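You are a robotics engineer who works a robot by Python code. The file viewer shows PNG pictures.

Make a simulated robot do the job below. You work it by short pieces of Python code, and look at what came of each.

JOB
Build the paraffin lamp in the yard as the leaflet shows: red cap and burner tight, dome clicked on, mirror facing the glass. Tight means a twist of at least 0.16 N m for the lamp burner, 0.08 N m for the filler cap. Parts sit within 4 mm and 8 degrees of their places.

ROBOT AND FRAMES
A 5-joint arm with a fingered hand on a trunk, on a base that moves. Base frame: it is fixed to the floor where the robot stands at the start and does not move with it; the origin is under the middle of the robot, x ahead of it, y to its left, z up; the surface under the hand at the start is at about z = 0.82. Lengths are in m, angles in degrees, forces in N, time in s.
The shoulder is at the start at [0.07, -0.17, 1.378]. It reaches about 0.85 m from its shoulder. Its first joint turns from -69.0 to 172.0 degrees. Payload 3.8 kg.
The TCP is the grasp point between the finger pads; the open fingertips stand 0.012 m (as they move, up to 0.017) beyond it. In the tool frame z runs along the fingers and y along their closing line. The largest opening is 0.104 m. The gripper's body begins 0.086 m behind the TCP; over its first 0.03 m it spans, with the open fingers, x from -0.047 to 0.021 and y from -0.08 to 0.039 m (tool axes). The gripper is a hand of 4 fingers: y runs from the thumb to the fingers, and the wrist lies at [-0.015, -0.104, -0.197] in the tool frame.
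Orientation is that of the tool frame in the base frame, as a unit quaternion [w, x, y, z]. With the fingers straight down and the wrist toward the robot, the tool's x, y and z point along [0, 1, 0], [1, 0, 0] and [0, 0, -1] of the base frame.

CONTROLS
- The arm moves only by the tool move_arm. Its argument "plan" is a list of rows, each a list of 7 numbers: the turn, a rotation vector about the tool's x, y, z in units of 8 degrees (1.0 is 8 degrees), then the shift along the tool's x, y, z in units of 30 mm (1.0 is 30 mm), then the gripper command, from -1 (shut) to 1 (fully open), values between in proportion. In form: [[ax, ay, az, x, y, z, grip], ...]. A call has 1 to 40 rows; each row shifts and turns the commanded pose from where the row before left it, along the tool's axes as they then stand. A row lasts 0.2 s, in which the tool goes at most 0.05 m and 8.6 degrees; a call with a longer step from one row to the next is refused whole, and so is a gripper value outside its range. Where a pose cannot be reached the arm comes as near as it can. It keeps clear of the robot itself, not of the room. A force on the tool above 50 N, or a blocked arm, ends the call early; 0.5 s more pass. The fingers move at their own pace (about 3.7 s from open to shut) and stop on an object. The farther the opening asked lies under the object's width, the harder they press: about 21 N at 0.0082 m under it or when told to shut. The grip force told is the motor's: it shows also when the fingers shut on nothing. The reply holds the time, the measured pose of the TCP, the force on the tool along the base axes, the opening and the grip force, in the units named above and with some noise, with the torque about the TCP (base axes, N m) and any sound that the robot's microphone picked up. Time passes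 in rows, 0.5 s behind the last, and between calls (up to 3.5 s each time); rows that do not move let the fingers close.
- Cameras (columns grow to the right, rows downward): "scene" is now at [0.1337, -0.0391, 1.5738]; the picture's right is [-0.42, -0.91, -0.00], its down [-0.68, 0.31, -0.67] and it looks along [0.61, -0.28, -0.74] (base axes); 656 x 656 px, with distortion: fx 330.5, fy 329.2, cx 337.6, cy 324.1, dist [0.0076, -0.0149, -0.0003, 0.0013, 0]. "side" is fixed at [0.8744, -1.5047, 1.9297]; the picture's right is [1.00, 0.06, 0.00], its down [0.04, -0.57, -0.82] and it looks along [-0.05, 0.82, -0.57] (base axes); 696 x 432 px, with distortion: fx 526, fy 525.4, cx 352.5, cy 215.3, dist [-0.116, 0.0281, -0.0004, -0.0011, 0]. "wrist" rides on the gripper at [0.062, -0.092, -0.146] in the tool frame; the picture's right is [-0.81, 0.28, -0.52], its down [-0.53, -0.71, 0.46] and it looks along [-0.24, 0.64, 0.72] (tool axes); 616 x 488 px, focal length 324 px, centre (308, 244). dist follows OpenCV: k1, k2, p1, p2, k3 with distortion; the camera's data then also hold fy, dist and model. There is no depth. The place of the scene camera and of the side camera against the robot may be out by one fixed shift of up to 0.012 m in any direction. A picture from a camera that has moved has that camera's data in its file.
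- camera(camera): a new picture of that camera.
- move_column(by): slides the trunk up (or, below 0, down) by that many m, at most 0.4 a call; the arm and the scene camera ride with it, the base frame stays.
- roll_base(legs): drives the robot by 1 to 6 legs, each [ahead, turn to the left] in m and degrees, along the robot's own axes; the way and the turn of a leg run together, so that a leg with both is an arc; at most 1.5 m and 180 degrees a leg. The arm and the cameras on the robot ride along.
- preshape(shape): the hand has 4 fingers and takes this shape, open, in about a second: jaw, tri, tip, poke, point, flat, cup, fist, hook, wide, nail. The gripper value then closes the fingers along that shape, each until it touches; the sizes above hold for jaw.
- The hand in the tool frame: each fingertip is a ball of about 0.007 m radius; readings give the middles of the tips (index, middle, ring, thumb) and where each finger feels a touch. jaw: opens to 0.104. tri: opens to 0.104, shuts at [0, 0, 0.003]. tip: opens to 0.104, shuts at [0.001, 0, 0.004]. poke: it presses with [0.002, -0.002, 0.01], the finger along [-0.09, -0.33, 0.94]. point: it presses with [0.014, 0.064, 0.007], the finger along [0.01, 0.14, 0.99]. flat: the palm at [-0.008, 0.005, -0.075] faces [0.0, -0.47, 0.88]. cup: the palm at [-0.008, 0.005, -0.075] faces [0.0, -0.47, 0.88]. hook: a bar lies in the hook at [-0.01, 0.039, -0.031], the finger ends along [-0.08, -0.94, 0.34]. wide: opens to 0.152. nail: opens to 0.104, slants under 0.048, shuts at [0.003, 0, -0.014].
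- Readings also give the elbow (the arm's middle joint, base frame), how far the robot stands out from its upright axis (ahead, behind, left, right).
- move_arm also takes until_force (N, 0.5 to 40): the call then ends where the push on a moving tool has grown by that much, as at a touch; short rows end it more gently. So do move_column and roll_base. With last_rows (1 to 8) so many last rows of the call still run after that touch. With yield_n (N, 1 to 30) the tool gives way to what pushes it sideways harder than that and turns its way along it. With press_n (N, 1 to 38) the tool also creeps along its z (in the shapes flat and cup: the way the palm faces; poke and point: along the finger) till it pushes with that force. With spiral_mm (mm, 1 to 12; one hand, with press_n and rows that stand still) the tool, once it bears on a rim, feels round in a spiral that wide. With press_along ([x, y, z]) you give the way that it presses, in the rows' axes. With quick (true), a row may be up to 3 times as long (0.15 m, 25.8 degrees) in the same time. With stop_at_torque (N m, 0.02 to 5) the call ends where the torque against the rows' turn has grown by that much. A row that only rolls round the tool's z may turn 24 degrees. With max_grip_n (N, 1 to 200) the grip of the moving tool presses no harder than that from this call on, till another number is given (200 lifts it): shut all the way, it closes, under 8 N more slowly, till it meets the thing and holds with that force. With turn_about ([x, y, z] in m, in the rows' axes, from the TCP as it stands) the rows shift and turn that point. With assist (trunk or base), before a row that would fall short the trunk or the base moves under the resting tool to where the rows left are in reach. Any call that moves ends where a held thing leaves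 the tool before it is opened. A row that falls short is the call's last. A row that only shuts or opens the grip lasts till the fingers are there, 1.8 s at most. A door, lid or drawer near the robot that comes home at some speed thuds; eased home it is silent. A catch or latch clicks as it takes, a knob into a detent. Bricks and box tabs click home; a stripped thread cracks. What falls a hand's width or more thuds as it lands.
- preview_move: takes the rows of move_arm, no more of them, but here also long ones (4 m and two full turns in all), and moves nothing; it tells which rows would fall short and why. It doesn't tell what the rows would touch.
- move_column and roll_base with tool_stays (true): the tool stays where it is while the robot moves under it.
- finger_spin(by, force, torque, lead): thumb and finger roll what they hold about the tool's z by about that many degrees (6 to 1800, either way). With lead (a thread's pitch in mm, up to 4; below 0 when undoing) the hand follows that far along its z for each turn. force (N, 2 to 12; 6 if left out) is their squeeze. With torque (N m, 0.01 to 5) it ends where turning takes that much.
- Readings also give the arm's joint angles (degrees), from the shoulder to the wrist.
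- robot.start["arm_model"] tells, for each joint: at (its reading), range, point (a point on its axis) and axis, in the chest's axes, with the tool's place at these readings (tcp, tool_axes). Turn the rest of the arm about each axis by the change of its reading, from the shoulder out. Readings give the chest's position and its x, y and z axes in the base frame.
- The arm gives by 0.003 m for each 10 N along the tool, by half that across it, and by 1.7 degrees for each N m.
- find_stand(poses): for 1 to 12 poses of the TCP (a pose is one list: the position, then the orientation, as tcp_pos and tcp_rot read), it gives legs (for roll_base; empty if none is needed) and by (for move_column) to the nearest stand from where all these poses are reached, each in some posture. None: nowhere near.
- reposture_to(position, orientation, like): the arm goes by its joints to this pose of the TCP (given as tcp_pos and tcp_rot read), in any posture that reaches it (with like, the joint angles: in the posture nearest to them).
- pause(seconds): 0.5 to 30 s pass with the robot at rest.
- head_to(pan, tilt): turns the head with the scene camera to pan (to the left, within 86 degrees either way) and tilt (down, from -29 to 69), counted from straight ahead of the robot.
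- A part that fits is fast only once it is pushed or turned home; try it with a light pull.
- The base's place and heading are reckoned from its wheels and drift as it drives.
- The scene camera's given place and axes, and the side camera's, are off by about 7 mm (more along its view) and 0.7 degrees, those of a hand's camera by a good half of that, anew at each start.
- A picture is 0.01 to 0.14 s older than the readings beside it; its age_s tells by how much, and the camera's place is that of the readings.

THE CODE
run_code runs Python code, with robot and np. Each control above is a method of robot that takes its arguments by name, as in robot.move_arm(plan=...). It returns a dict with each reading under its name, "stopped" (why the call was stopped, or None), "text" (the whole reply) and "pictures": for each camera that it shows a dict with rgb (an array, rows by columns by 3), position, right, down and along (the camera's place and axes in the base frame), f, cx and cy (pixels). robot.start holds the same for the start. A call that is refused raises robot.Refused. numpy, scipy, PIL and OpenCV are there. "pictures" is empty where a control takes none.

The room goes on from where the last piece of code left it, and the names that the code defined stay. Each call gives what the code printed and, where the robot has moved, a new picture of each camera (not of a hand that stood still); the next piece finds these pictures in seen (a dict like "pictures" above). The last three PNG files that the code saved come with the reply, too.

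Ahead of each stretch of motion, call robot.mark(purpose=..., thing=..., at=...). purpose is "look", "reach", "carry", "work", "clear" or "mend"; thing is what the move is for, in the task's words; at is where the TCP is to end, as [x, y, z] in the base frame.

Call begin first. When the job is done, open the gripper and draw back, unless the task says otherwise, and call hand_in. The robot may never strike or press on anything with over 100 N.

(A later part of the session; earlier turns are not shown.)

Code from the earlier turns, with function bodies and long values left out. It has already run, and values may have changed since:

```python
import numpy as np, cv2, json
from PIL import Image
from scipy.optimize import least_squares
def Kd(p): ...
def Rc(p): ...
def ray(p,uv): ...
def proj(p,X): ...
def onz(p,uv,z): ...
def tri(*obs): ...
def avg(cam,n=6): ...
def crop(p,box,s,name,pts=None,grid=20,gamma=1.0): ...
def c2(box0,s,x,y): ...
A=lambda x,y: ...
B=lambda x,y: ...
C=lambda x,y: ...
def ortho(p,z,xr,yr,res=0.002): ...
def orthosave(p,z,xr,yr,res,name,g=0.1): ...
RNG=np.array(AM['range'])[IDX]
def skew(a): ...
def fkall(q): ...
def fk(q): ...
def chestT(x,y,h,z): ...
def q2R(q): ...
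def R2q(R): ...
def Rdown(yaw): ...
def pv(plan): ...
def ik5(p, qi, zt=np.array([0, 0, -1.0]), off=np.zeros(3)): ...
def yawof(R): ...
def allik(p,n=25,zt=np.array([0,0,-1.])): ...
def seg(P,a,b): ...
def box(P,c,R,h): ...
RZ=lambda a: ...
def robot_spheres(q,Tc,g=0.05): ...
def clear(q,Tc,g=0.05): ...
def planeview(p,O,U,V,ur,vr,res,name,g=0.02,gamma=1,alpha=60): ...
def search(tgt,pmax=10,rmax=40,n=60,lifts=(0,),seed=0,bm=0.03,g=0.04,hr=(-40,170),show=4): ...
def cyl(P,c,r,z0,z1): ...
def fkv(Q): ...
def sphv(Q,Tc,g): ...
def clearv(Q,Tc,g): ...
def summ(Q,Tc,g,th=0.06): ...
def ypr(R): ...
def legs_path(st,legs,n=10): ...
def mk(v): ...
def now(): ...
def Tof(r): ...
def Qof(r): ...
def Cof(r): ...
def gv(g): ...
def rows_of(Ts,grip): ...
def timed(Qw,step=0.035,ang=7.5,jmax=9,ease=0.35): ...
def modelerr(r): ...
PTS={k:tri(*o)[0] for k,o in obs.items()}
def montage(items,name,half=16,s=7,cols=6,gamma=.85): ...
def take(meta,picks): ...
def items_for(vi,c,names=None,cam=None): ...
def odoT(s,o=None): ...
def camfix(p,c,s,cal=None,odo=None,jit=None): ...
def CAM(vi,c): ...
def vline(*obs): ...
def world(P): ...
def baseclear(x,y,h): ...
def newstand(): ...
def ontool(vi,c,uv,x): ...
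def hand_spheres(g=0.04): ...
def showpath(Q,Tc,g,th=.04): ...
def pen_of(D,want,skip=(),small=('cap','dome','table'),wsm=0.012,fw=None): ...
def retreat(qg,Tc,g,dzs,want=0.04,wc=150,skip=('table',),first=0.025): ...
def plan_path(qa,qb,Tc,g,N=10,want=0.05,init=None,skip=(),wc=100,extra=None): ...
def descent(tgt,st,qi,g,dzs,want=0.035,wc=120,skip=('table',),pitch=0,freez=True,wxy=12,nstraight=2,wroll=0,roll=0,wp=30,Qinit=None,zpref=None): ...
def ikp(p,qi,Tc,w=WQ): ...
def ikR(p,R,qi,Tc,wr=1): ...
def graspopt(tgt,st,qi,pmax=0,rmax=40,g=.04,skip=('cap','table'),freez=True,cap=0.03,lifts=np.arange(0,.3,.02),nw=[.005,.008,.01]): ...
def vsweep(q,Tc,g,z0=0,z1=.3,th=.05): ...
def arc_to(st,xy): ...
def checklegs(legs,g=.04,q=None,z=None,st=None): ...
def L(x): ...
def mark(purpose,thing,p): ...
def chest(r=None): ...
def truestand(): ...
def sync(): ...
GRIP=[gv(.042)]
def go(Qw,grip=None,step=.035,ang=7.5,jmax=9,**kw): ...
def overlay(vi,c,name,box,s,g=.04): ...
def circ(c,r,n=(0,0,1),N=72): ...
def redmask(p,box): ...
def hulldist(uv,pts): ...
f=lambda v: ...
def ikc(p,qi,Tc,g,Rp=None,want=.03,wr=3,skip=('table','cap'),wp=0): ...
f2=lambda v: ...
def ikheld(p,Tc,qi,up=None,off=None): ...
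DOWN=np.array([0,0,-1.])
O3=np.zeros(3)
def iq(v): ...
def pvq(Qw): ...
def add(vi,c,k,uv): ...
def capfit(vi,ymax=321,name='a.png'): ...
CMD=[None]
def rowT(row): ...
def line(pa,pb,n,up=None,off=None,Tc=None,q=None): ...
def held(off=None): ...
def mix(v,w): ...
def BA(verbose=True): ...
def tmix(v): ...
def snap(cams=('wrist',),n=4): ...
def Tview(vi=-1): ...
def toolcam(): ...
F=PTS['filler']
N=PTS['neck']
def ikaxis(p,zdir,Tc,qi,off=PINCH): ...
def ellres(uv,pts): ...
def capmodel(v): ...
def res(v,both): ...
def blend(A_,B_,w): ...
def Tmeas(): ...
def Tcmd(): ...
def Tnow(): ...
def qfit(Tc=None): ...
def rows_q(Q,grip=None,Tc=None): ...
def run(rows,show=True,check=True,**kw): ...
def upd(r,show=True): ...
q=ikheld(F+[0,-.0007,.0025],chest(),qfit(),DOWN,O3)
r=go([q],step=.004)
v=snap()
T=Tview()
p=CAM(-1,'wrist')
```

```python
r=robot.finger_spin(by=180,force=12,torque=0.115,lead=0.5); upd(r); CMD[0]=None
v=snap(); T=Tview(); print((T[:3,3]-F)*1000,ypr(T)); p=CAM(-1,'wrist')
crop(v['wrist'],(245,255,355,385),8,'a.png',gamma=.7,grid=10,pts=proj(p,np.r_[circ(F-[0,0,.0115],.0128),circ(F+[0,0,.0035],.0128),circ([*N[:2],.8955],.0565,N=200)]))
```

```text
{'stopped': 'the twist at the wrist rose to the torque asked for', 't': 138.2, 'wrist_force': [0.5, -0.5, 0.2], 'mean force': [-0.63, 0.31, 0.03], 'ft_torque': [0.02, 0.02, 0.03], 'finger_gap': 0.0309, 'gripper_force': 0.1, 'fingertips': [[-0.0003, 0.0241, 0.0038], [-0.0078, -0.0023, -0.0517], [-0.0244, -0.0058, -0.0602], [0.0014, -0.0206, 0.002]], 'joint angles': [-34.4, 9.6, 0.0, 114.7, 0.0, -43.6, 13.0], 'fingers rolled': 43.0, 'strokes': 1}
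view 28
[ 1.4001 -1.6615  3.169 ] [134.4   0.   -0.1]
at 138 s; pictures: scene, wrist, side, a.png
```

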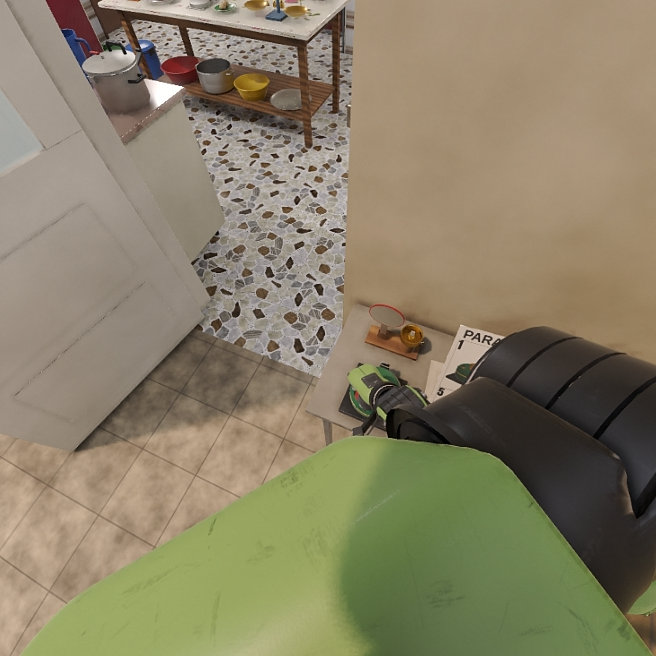

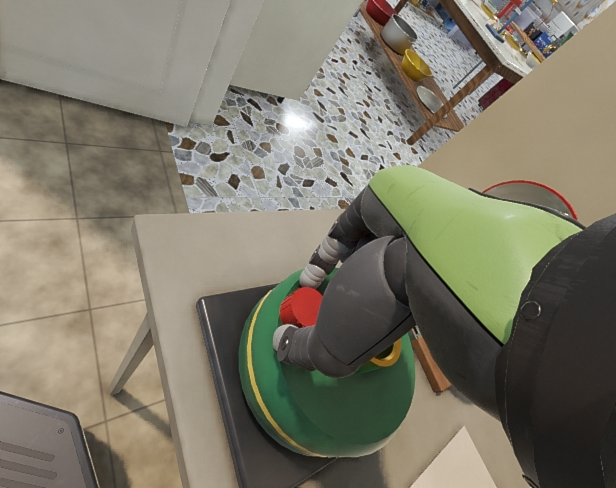

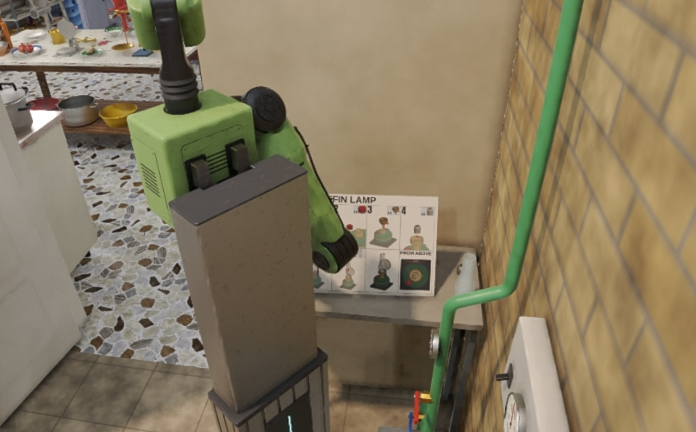

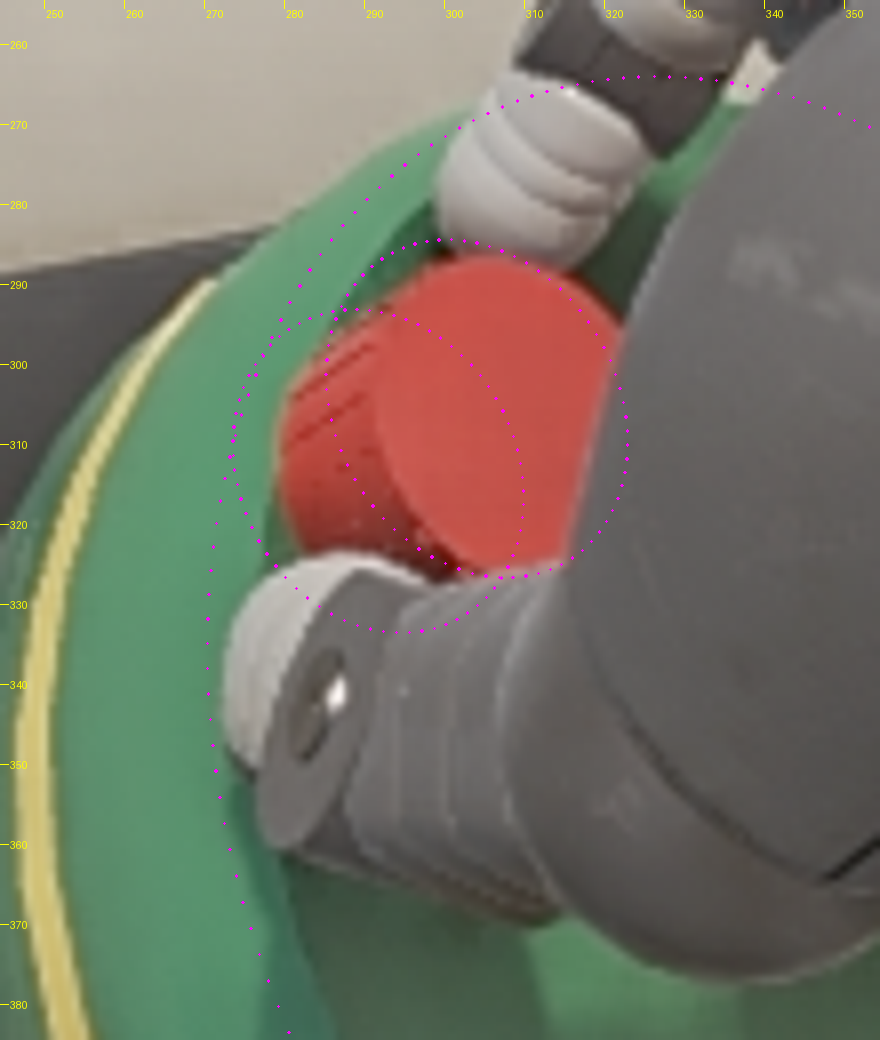

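```python
ct=onz(p,(310.4,307.6),F[2]+.0032); print((ct-F)*1000, (onz(CAM(27,'wrist'),(304.2,305.6),F[2]+.0032)-F)*1000)
CMD[0]=None
q=ikheld(np.r_[ct[:2],F[2]+.0035],chest(),qfit(),DOWN,np.array([0,-.0008,0]))
rows=[[0,0,0,0,0,0,gv(.037)]]+rows_q(timed([qfit(),q],.004),gv(.037))+[[0,0,0,0,0,0,-1]]*2
r=run(rows,max_grip_n=18)
v=snap(); T=Tview(); print((T[:3,3]-ct)*1000,ypr(T)); p=CAM(-1,'wrist')
crop(v['wrist'],(245,255,355,385),8,'a.png',gamma=.7,grid=10,pts=proj(p,np.r_[circ(ct,.0128)]))
```

```text
[2.4928 3.3441 3.2   ] [-0.9606  0.4819  3.2   ]
{'stopped': None, 't': 141.4, 'wrist_force': [-0.4, -2.0, -0.4], 'mean force': [-0.08, -0.19, 0.3], 'ft_torque': [0.01, 0.0, -0.1], 'finger_gap': 0.0182, 'gripper_force': 17.9, 'fingertips': [[0.0083, 0.0135, 0.0046], [-0.0072, -0.0038, -0.0539], [-0.0252, -0.0066, -0.0622], [0.0, -0.018, 0.0036]], 'touch': [[0.0065, 0.0111, 0.0039], None, None, [0.0008, -0.0133, 0.0029]], 'joint angles': [-33.9, 10.6, 0.0, 114.5, 0.0, -44.0, 14.5], "joints allow a turn about the tool's z of": [0.0, 0.0]}
   map tcp [ 0.4736 -0.3429  0.9105] [133.8   0.1  -0.1] err [-0.3  1.6  0.5]
view 29
[-0.8876  2.1901  0.7895] [133.8   0.1  -0.1]
at 141 s; pictures: scene, wrist, side, a.png
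```

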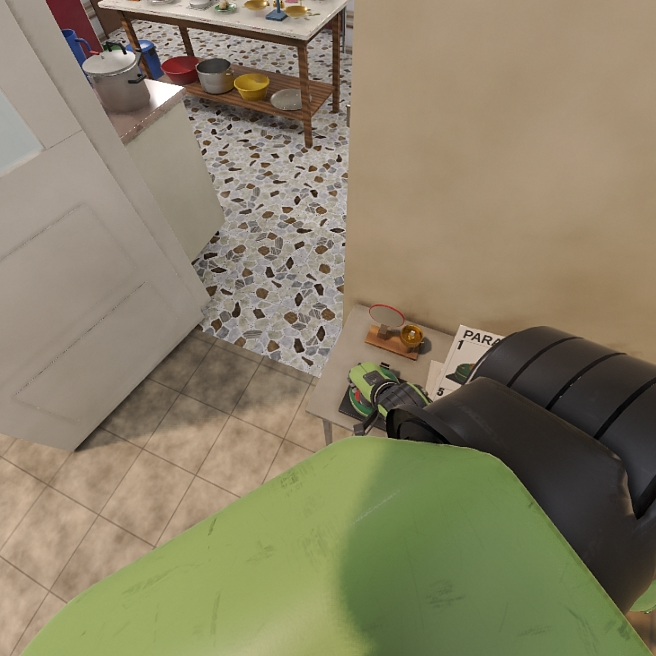

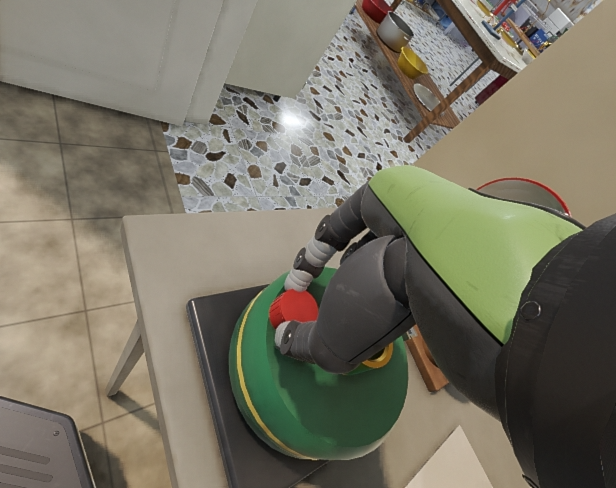

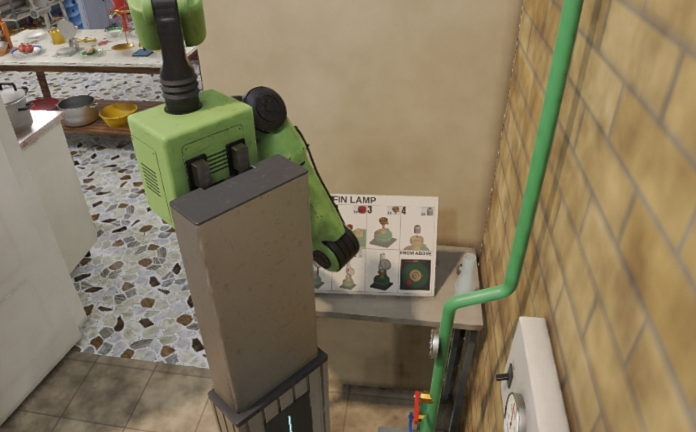

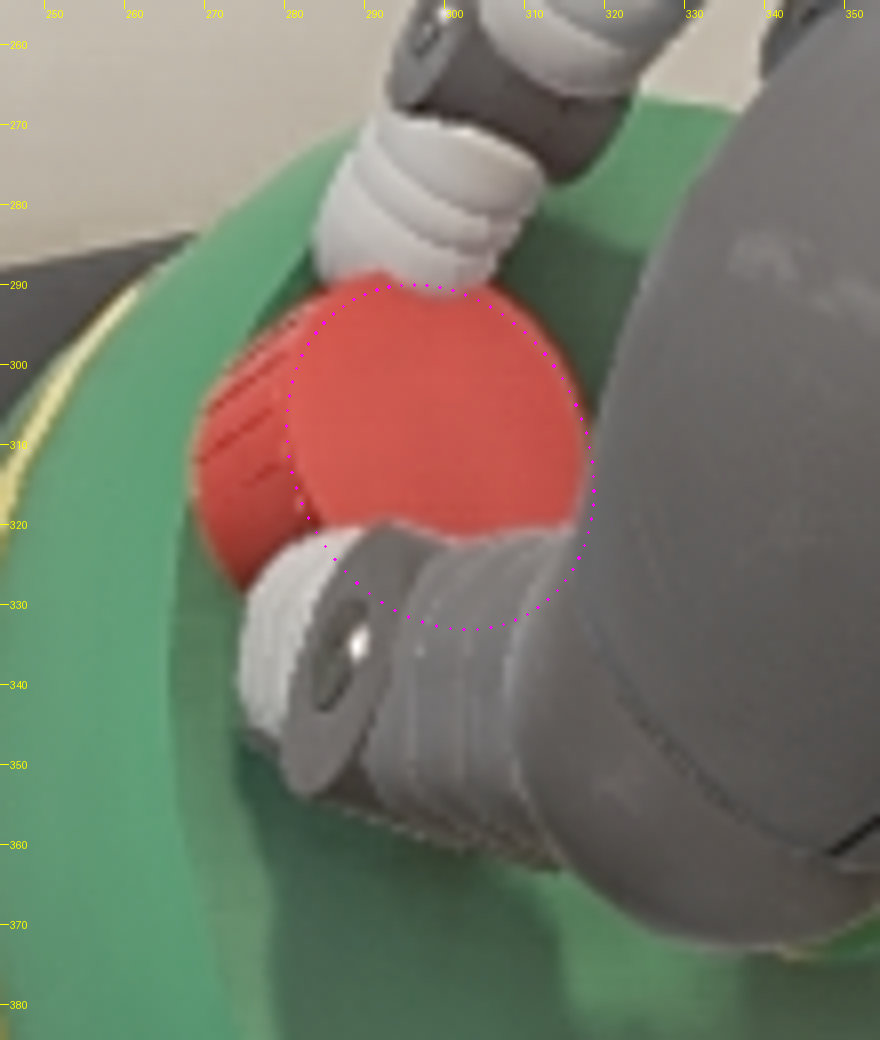

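```python
def ikyaw(p,yaw,Tc,qi,off):
    def f(q):
        T=Tc@fk(q); a=np.radians(yaw); return np.r_[(T[:3,3]+T[:3,:3]@off-p)*1000,200*(T[:3,1]-[np.cos(a),np.sin(a),0])]
    s=least_squares(f,np.clip(qi,RNG[:,0]+.6,RNG[:,1]-.6),bounds=(RNG[:,0]+.5,RNG[:,1]-.5))
    if s.cost>1e-3: print('IK miss',s.fun.round(1))
    return s.x
def twist_rows(deg,off,dz=0,per=2.5):
    Tc=chest(); q=qfit(); T=Tc@fk(q); p0=T[:3,3]+T[:3,:3]@off; y0=yawof(T); n=int(np.ceil(abs(deg)/per)); Q=[q]
    for i in range(1,n+1): Q.append(ikyaw(p0+[0,0,dz*min(1,i/2)],y0-deg*i/n,Tc,Q[-1],off))
    return rows_of(fkv(np.array(Q))[0],GRIP[0])
off=np.array([.0025,-.0015,.0035])
r=run(twist_rows(12,off,-.0015),stop_at_torque=0.19)
v=snap(); crop(v['wrist'],(245,255,355,385),8,'a.png',gamma=.7,grid=10,pts=proj(CAM(-1,'wrist'),np.r_[circ(ct,.0128)]))
```

```text
{'stopped': None, 't': 142.9, 'wrist_force': [-11.3, -1.3, 0.1], 'ft_torque': [-0.04, -0.04, 0.05], 'finger_gap': 0.0138, 'gripper_force': 18.1, 'fingertips': [[0.0045, 0.0065, 0.002], [-0.0091, -0.0034, -0.059], [-0.025, -0.0033, -0.0657], [0.0098, -0.0005, -0.0027]], 'touch': [[0.0029, 0.0039, 0.0], None, None, None], 'joint angles': [-34.8, 11.7, 0.0, 113.3, 0.0, -40.6, 30.8], "joints allow a turn about the tool's z of": [0.0, 0.0]}
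   map tcp [ 0.4679 -0.3436  0.9094] [121.8   0.4   9.4] err [-7.   0.6  1.2]
view 30
at 143 s; pictures: scene, wrist, side, a.png
```

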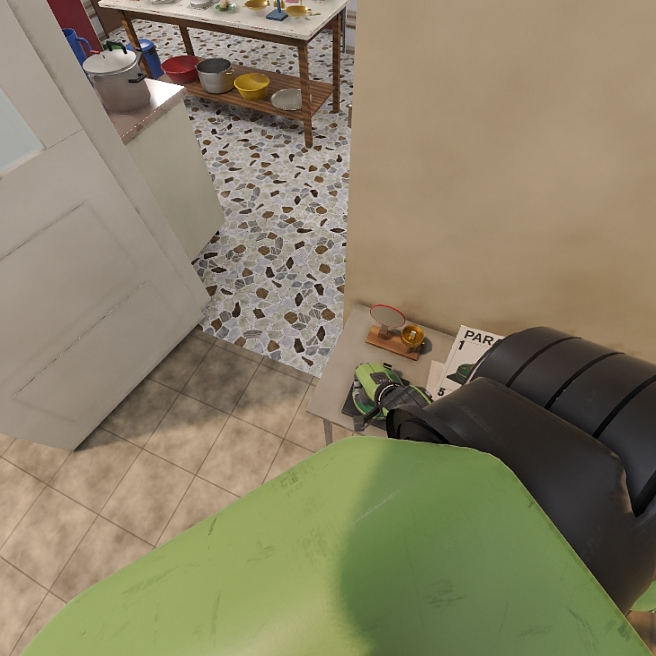

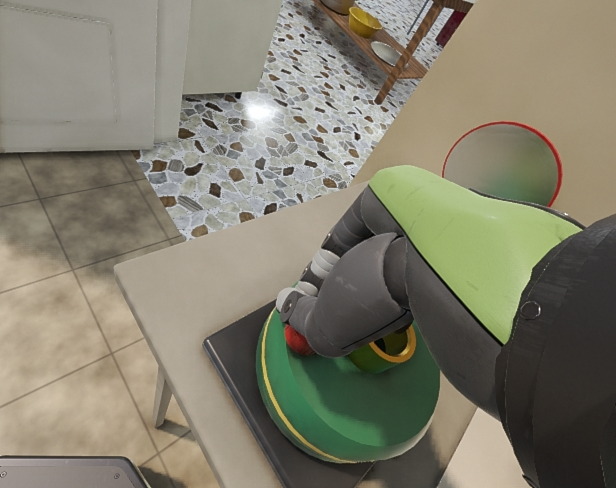

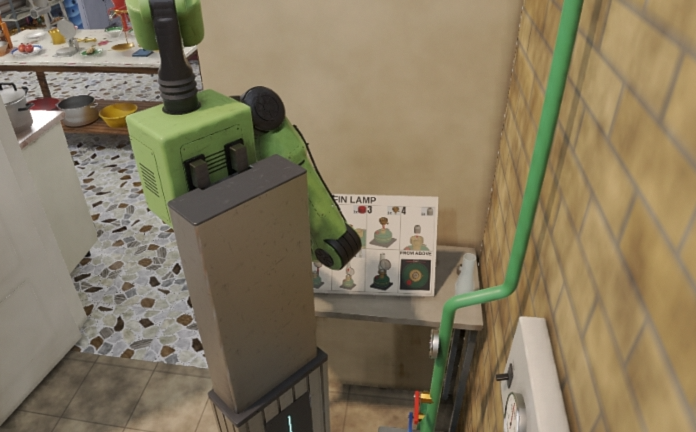

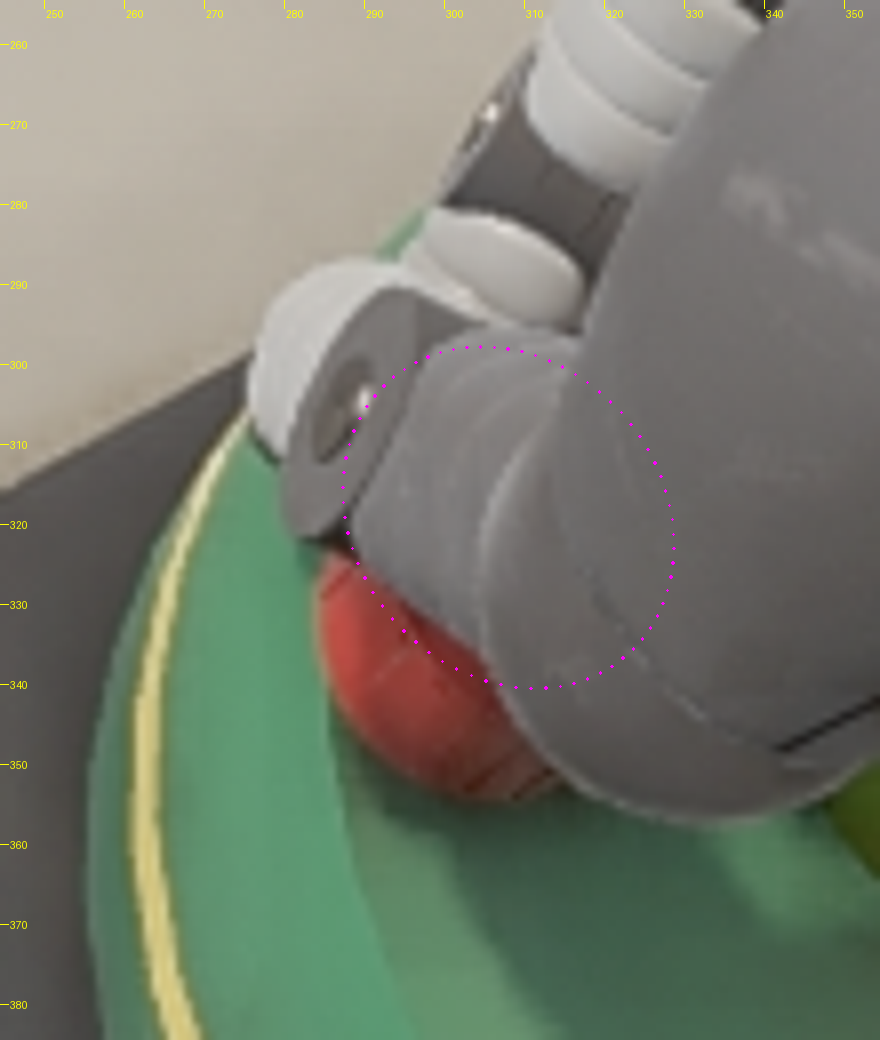

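```python
mark('mend','red filler cap',ct+[.007,0,.016])
up=Tnow()[:3,:3].T@[0,0,.004]/.03
r=upd(robot.move_arm(plan=[[0,0,0,*L(up),gv(.04)]]*2+[[0,0,0,0,0,0,gv(.04)]],max_grip_n=10)); GRIP[0]=gv(.04); CMD[0]=None
print(Tnow()[:3,3]); v=snap(); p=CAM(-1,'wrist')
crop(v['wrist'],(245,255,355,385),8,'a.png',gamma=.7,grid=10,pts=proj(p,np.r_[circ(ct,.0128)]))
```

```text
{'stopped': None, 't': 144.2, 'wrist_force': [0.3, -0.1, -0.6], 'ft_torque': [0.03, 0.0, 0.0], 'finger_gap': 0.0415, 'gripper_force': 0.1, 'fingertips': [[-0.0003, 0.0282, 0.0042], [-0.0096, -0.0041, -0.0481], [-0.0258, -0.0069, -0.055], [-0.0009, -0.0302, 0.0023]], 'joint angles': [-35.5, 12.5, 0.0, 115.3, 0.0, -42.3, 31.4], "joints allow a turn about the tool's z of": [0.0, 0.0]}
[ 0.4735 -0.344   0.9165]
view 31
at 144 s; pictures: scene, wrist, side, a.png
```

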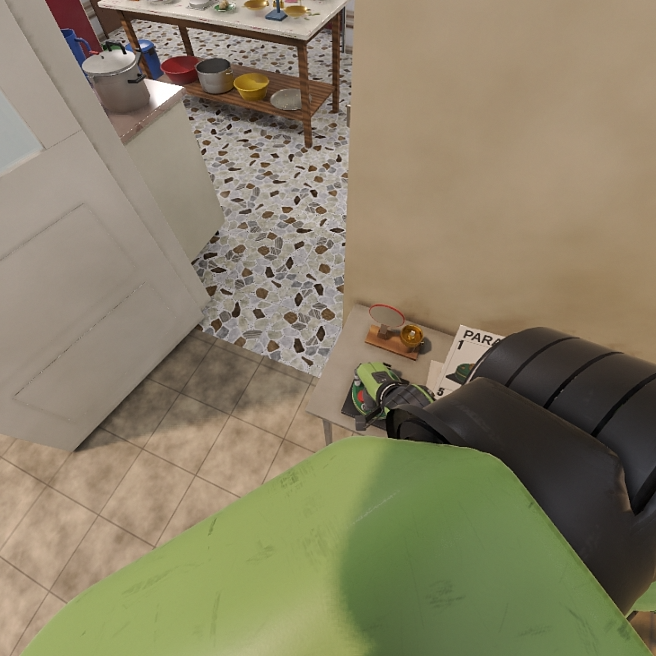

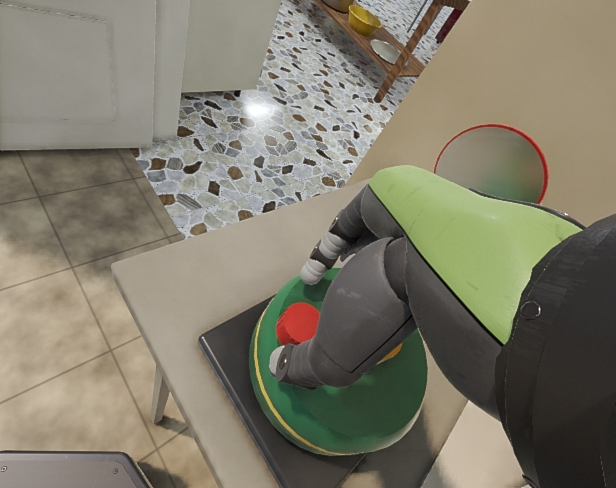

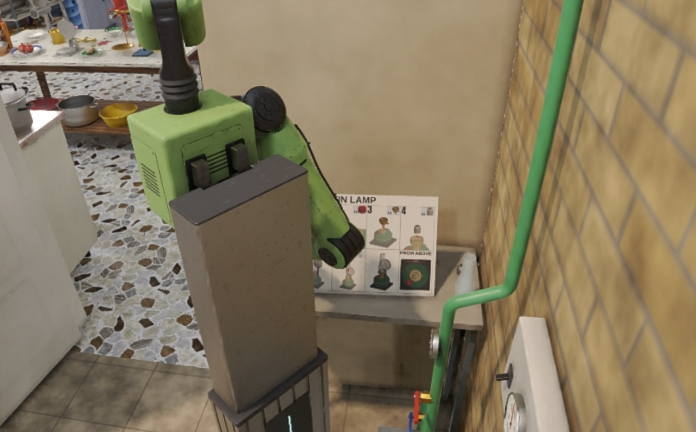

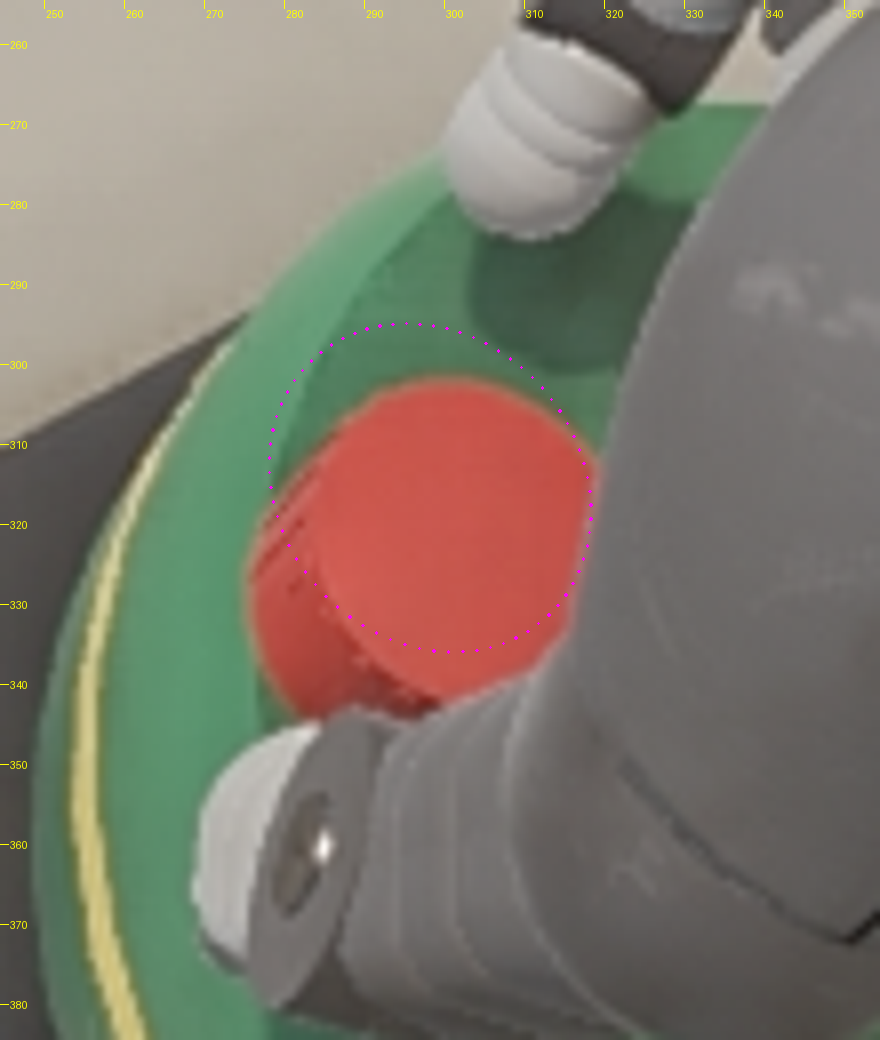

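```python
ct=onz(p,(303.8,322),F[2]+.0032); print((ct-F)*1000)
off=np.array([0,-.0008,.0035]); Tc=chest()
qv=ikheld(np.r_[ct[:2],F[2]-.0022],Tc,qfit(),DOWN,off); y0=yawof(Tc@fk(qv))
q=ikyaw(np.r_[ct[:2],F[2]-.0022],y0+8,Tc,qv,off); qm=ikyaw(np.r_[ct[:2],F[2]+.004],y0,Tc,qv,off)
r=go([qm,q],grip=gv(.038),step=.006,ang=6); print((held(off)-ct)*1000)
r=run([[0,0,0,0,0,0,-1]]*2,check=False,max_grip_n=10); print((held(off)-ct)*1000)
v=snap(); crop(v['wrist'],(245,255,355,385),8,'a.png',gamma=.7,grid=10,pts=proj(CAM(-1,'wrist'),np.r_[circ(ct,.0128)]))
```

```text
[7.6764 3.195  3.2   ]
{'stopped': None, 't': 145.6, 'wrist_force': [0.4, -0.5, 0.1], 'ft_torque': [-0.01, -0.02, 0.0], 'finger_gap': 0.0391, 'gripper_force': 0.1, 'fingertips': [[-0.0002, 0.0261, 0.0038], [-0.0089, -0.0029, -0.0471], [-0.025, -0.0068, -0.057], [0.0006, -0.0268, 0.0034]], 'joint angles': [-34.4, 10.0, 0.0, 114.4, 0.0, -42.9, 4.4], "joints allow a turn about the tool's z of": [0.0, 0.0]}
   map tcp [ 0.4789 -0.3438  0.9086] [141.7   0.1  -5.6] err [0.1 1.2 0.8]
[ 0.0647  1.1983 -4.5623]
{'stopped': None, 't': 147.5, 'wrist_force': [-1.4, -1.0, -0.6], 'mean force': [-0.22, 0.04, 0.01], 'ft_torque': [0.0, 0.05, -0.05], 'finger_gap': 0.0223, 'gripper_force': 9.8, 'fingertips': [[0.0011, 0.0159, 0.0035], [-0.009, -0.0029, -0.0526], [-0.0246, -0.0071, -0.0605], [0.0009, -0.0179, 0.0029]], 'touch': [[-0.0007, 0.0106, 0.0041], None, None, [-0.0004, -0.0136, 0.0022]], 'joint angles': [-34.4, 10.0, 0.0, 114.3, 0.0, -42.7, 4.5], "joints allow a turn about the tool's z of": [0.0, 0.0]}
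   map tcp [ 0.4791 -0.3441  0.9073] [141.5   0.2  -5.5] err [ 0.2  0.5 -0.7]
[ 0.236   0.8237 -5.8497]
view 32
at 148 s; pictures: scene, wrist, side, a.png
```

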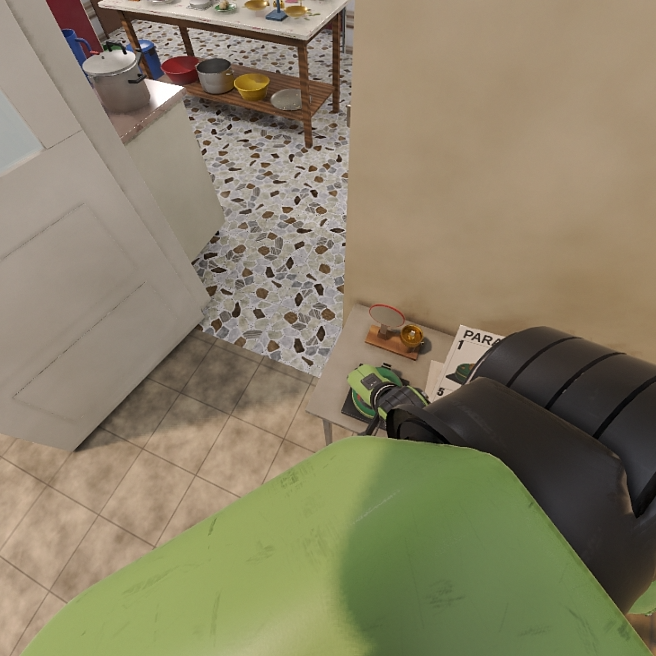

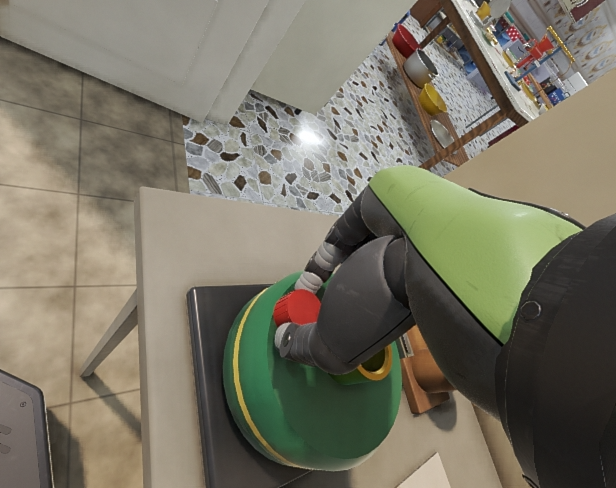

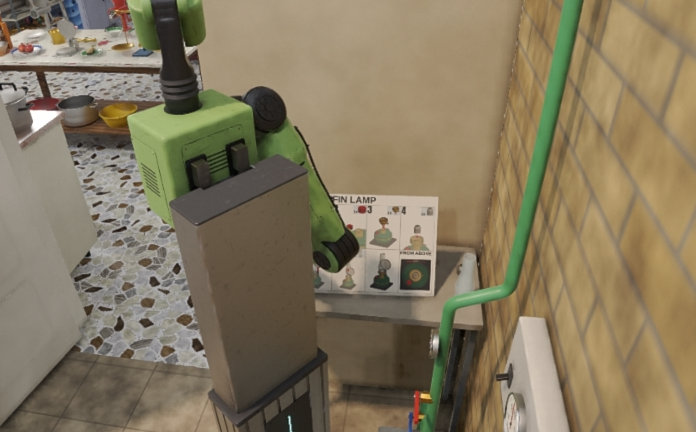

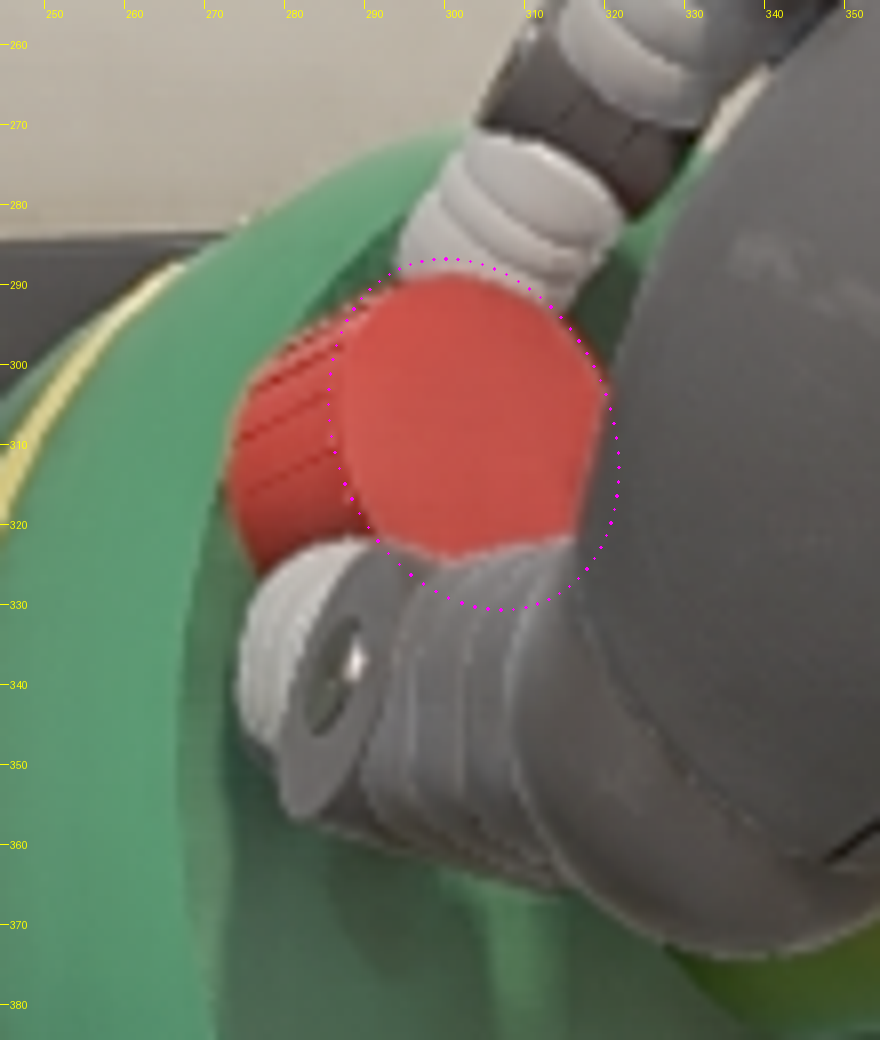

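```python
mark('work','red filler cap',ct)
off=np.array([0,-.0012,.0035])
for i in range(3):
    r=run(twist_rows(8,off,0,per=2.7),stop_at_torque=0.16)
    Fw=np.array(r['wrist_force']); Mz=r['ft_torque'][2]
    if Mz>0.10 or r['stopped'] or np.linalg.norm(Fw)>5 or r['finger_gap']<.016: break
v=snap(); crop(v['wrist'],(245,255,355,385),8,'a.png',gamma=.7,grid=10,pts=proj(CAM(-1,'wrist'),np.r_[circ(ct,.0128)]))
```

```text
{'stopped': None, 't': 148.5, 'wrist_force': [-1.2, 0.5, -0.3], 'ft_torque': [0.01, 0.02, 0.04], 'finger_gap': 0.0223, 'gripper_force': 10.1, 'fingertips': [[0.0011, 0.0159, 0.0035], [-0.0081, -0.0026, -0.0582], [-0.0243, -0.0052, -0.0654], [-0.001, -0.0186, 0.0018]], 'touch': [[0.0012, 0.012, 0.0029], None, None, [-0.0012, -0.013, 0.0022]], 'joint angles': [-34.6, 11.1, 0.0, 114.1, 0.0, -43.0, 15.1], "joints allow a turn about the tool's z of": [0.0, 0.0]}
   map tcp [ 0.4791 -0.3445  0.9073] [133.7  -0.   -0. ] err [-0.2 -0.4 -0.5]
{'stopped': None, 't': 149.3, 'wrist_force': [-1.8, 0.2, -0.3], 'ft_torque': [0.04, 0.01, 0.12], 'finger_gap': 0.0222, 'gripper_force': 9.2, 'fingertips': [[0.0011, 0.0159, 0.0035], [-0.0094, -0.0016, -0.0595], [-0.0246, -0.0039, -0.0646], [-0.0016, -0.0189, 0.002]], 'touch': [[0.0, 0.0108, 0.0029], None, None, [-0.0009, -0.0131, 0.0019]], 'joint angles': [-35.3, 12.1, 0.0, 113.6, 0.0, -41.3, 25.9], "joints allow a turn about the tool's z of": [0.0, 0.0]}
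   map tcp [ 0.4788 -0.3446  0.907 ] [125.8   0.1   5.8] err [-0.9 -0.7 -0.7]
view 33
at 149 s; pictures: scene, wrist, side, a.png
```

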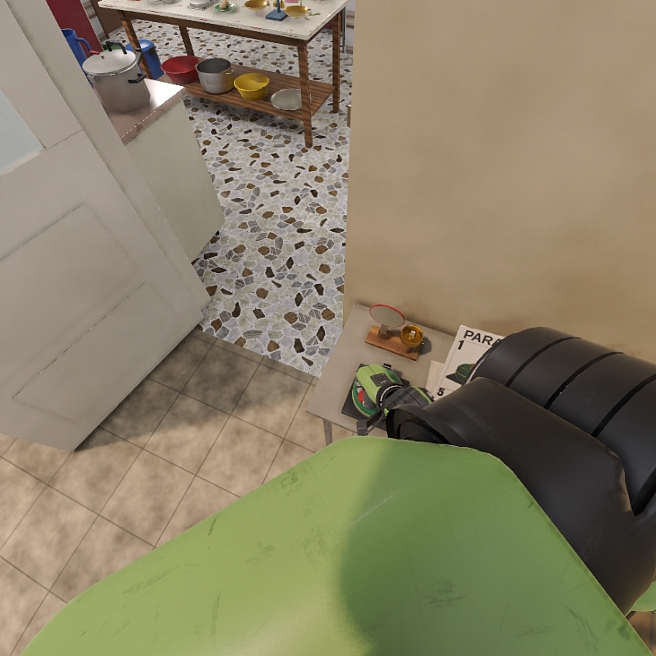

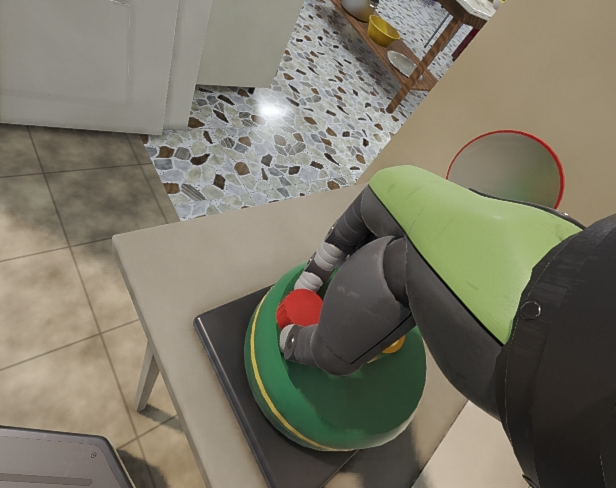

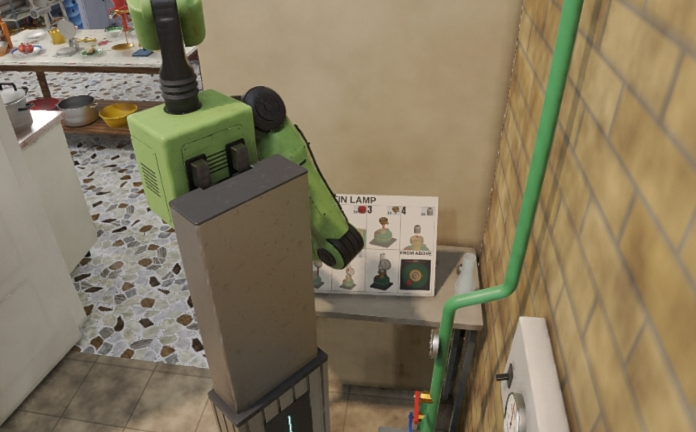

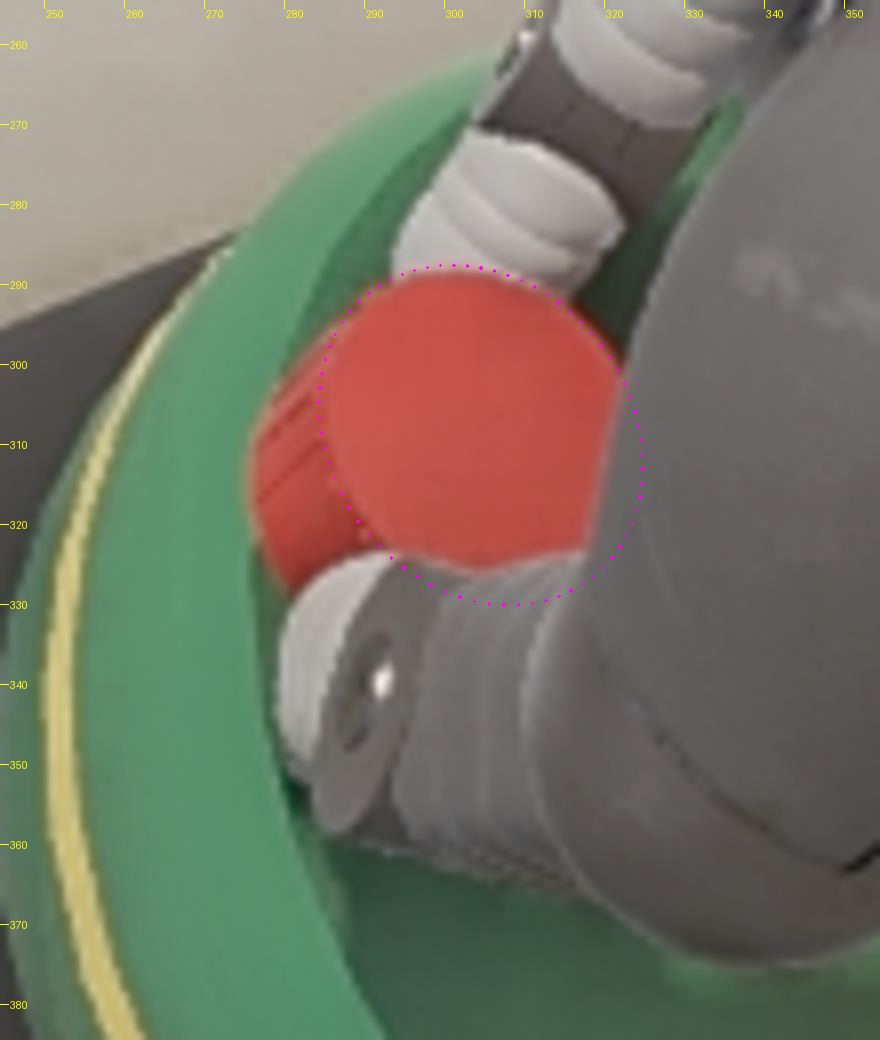

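```python
def meanM(n=4):
    M=[];Fm=[]
    for i in range(n): r=upd(robot.pause(seconds=.5),False); M.append(r['ft_torque']); Fm.append(r['mean force'])
    print('Mz',[m[2] for m in M],'mean',np.mean(M,0),'F',np.mean(Fm,0),r['fingertips'][0],r['fingertips'][3]); return np.mean(M,0)[2]
m=meanM()
```

```text
Mz [0.12, 0.11, 0.16, 0.18] mean [0.0175 0.     0.1425] F [-2.16  -0.275  0.08 ] [-0.0003, 0.0159, 0.0041] [-0.0008, -0.0178, 0.0026]
at 151 s; pictures: scene, wrist, side
```

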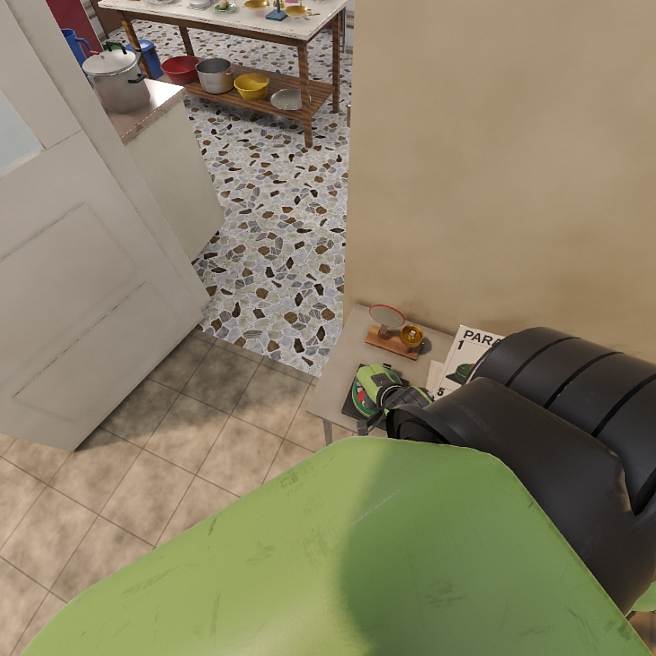

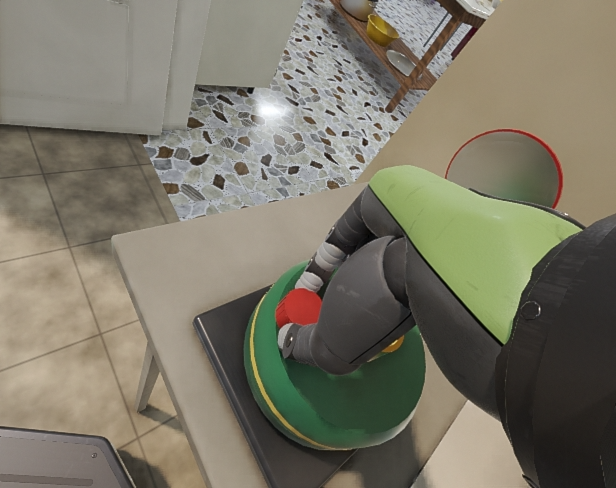

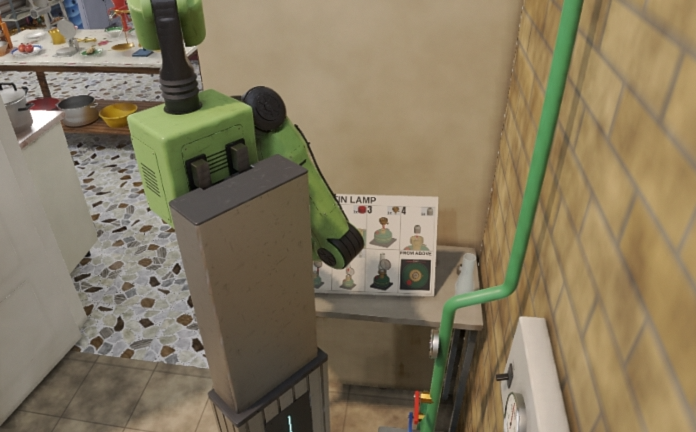

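```python
def multi(items,name,cols=2,W=600,gamma=.7):
    im=Image.new('RGB',(cols*W,-(-len(items)//cols)*W))
    for i,(vi,c,ctr,half,pts) in enumerate(items):
        p=CAM(vi,c); uv=np.round(proj(p,ctr)[0]).astype(int); bx=(uv[0]-half,uv[1]-half,uv[0]+half,uv[1]+half)
        crop(p,tuple(int(b) for b in bx),W/(2*half),'/tmp/t.png',pts=None if pts is None else proj(p,pts),gamma=gamma); im.paste(Image.open('/tmp/t.png'),((i%cols)*W,(i//cols)*W))
    im.save(name)
bc=PTS['wick'][:2]; print(PTS['wick'],PTS['burner'])
def rings(c,L_,N=60): return np.concatenate([circ([*c[:2],z],r,N=N) for z,r in L_])
BR_=[(.902,.0275),(.889,.0275),(.899,.009),(.865,.021)]
pts=rings(bc,BR_); ctr=[*bc,.885]
multi([(0,'wrist',ctr,55,pts),(2,'wrist',ctr,45,pts),(20,'wrist',ctr,55,pts),(8,'scene',ctr,30,pts)],'a.png')
```

```text
[ 0.5535 -0.1437  0.9172] [ 0.5533 -0.1404  0.9002]
at 151 s; pictures: t.png, a.png
```

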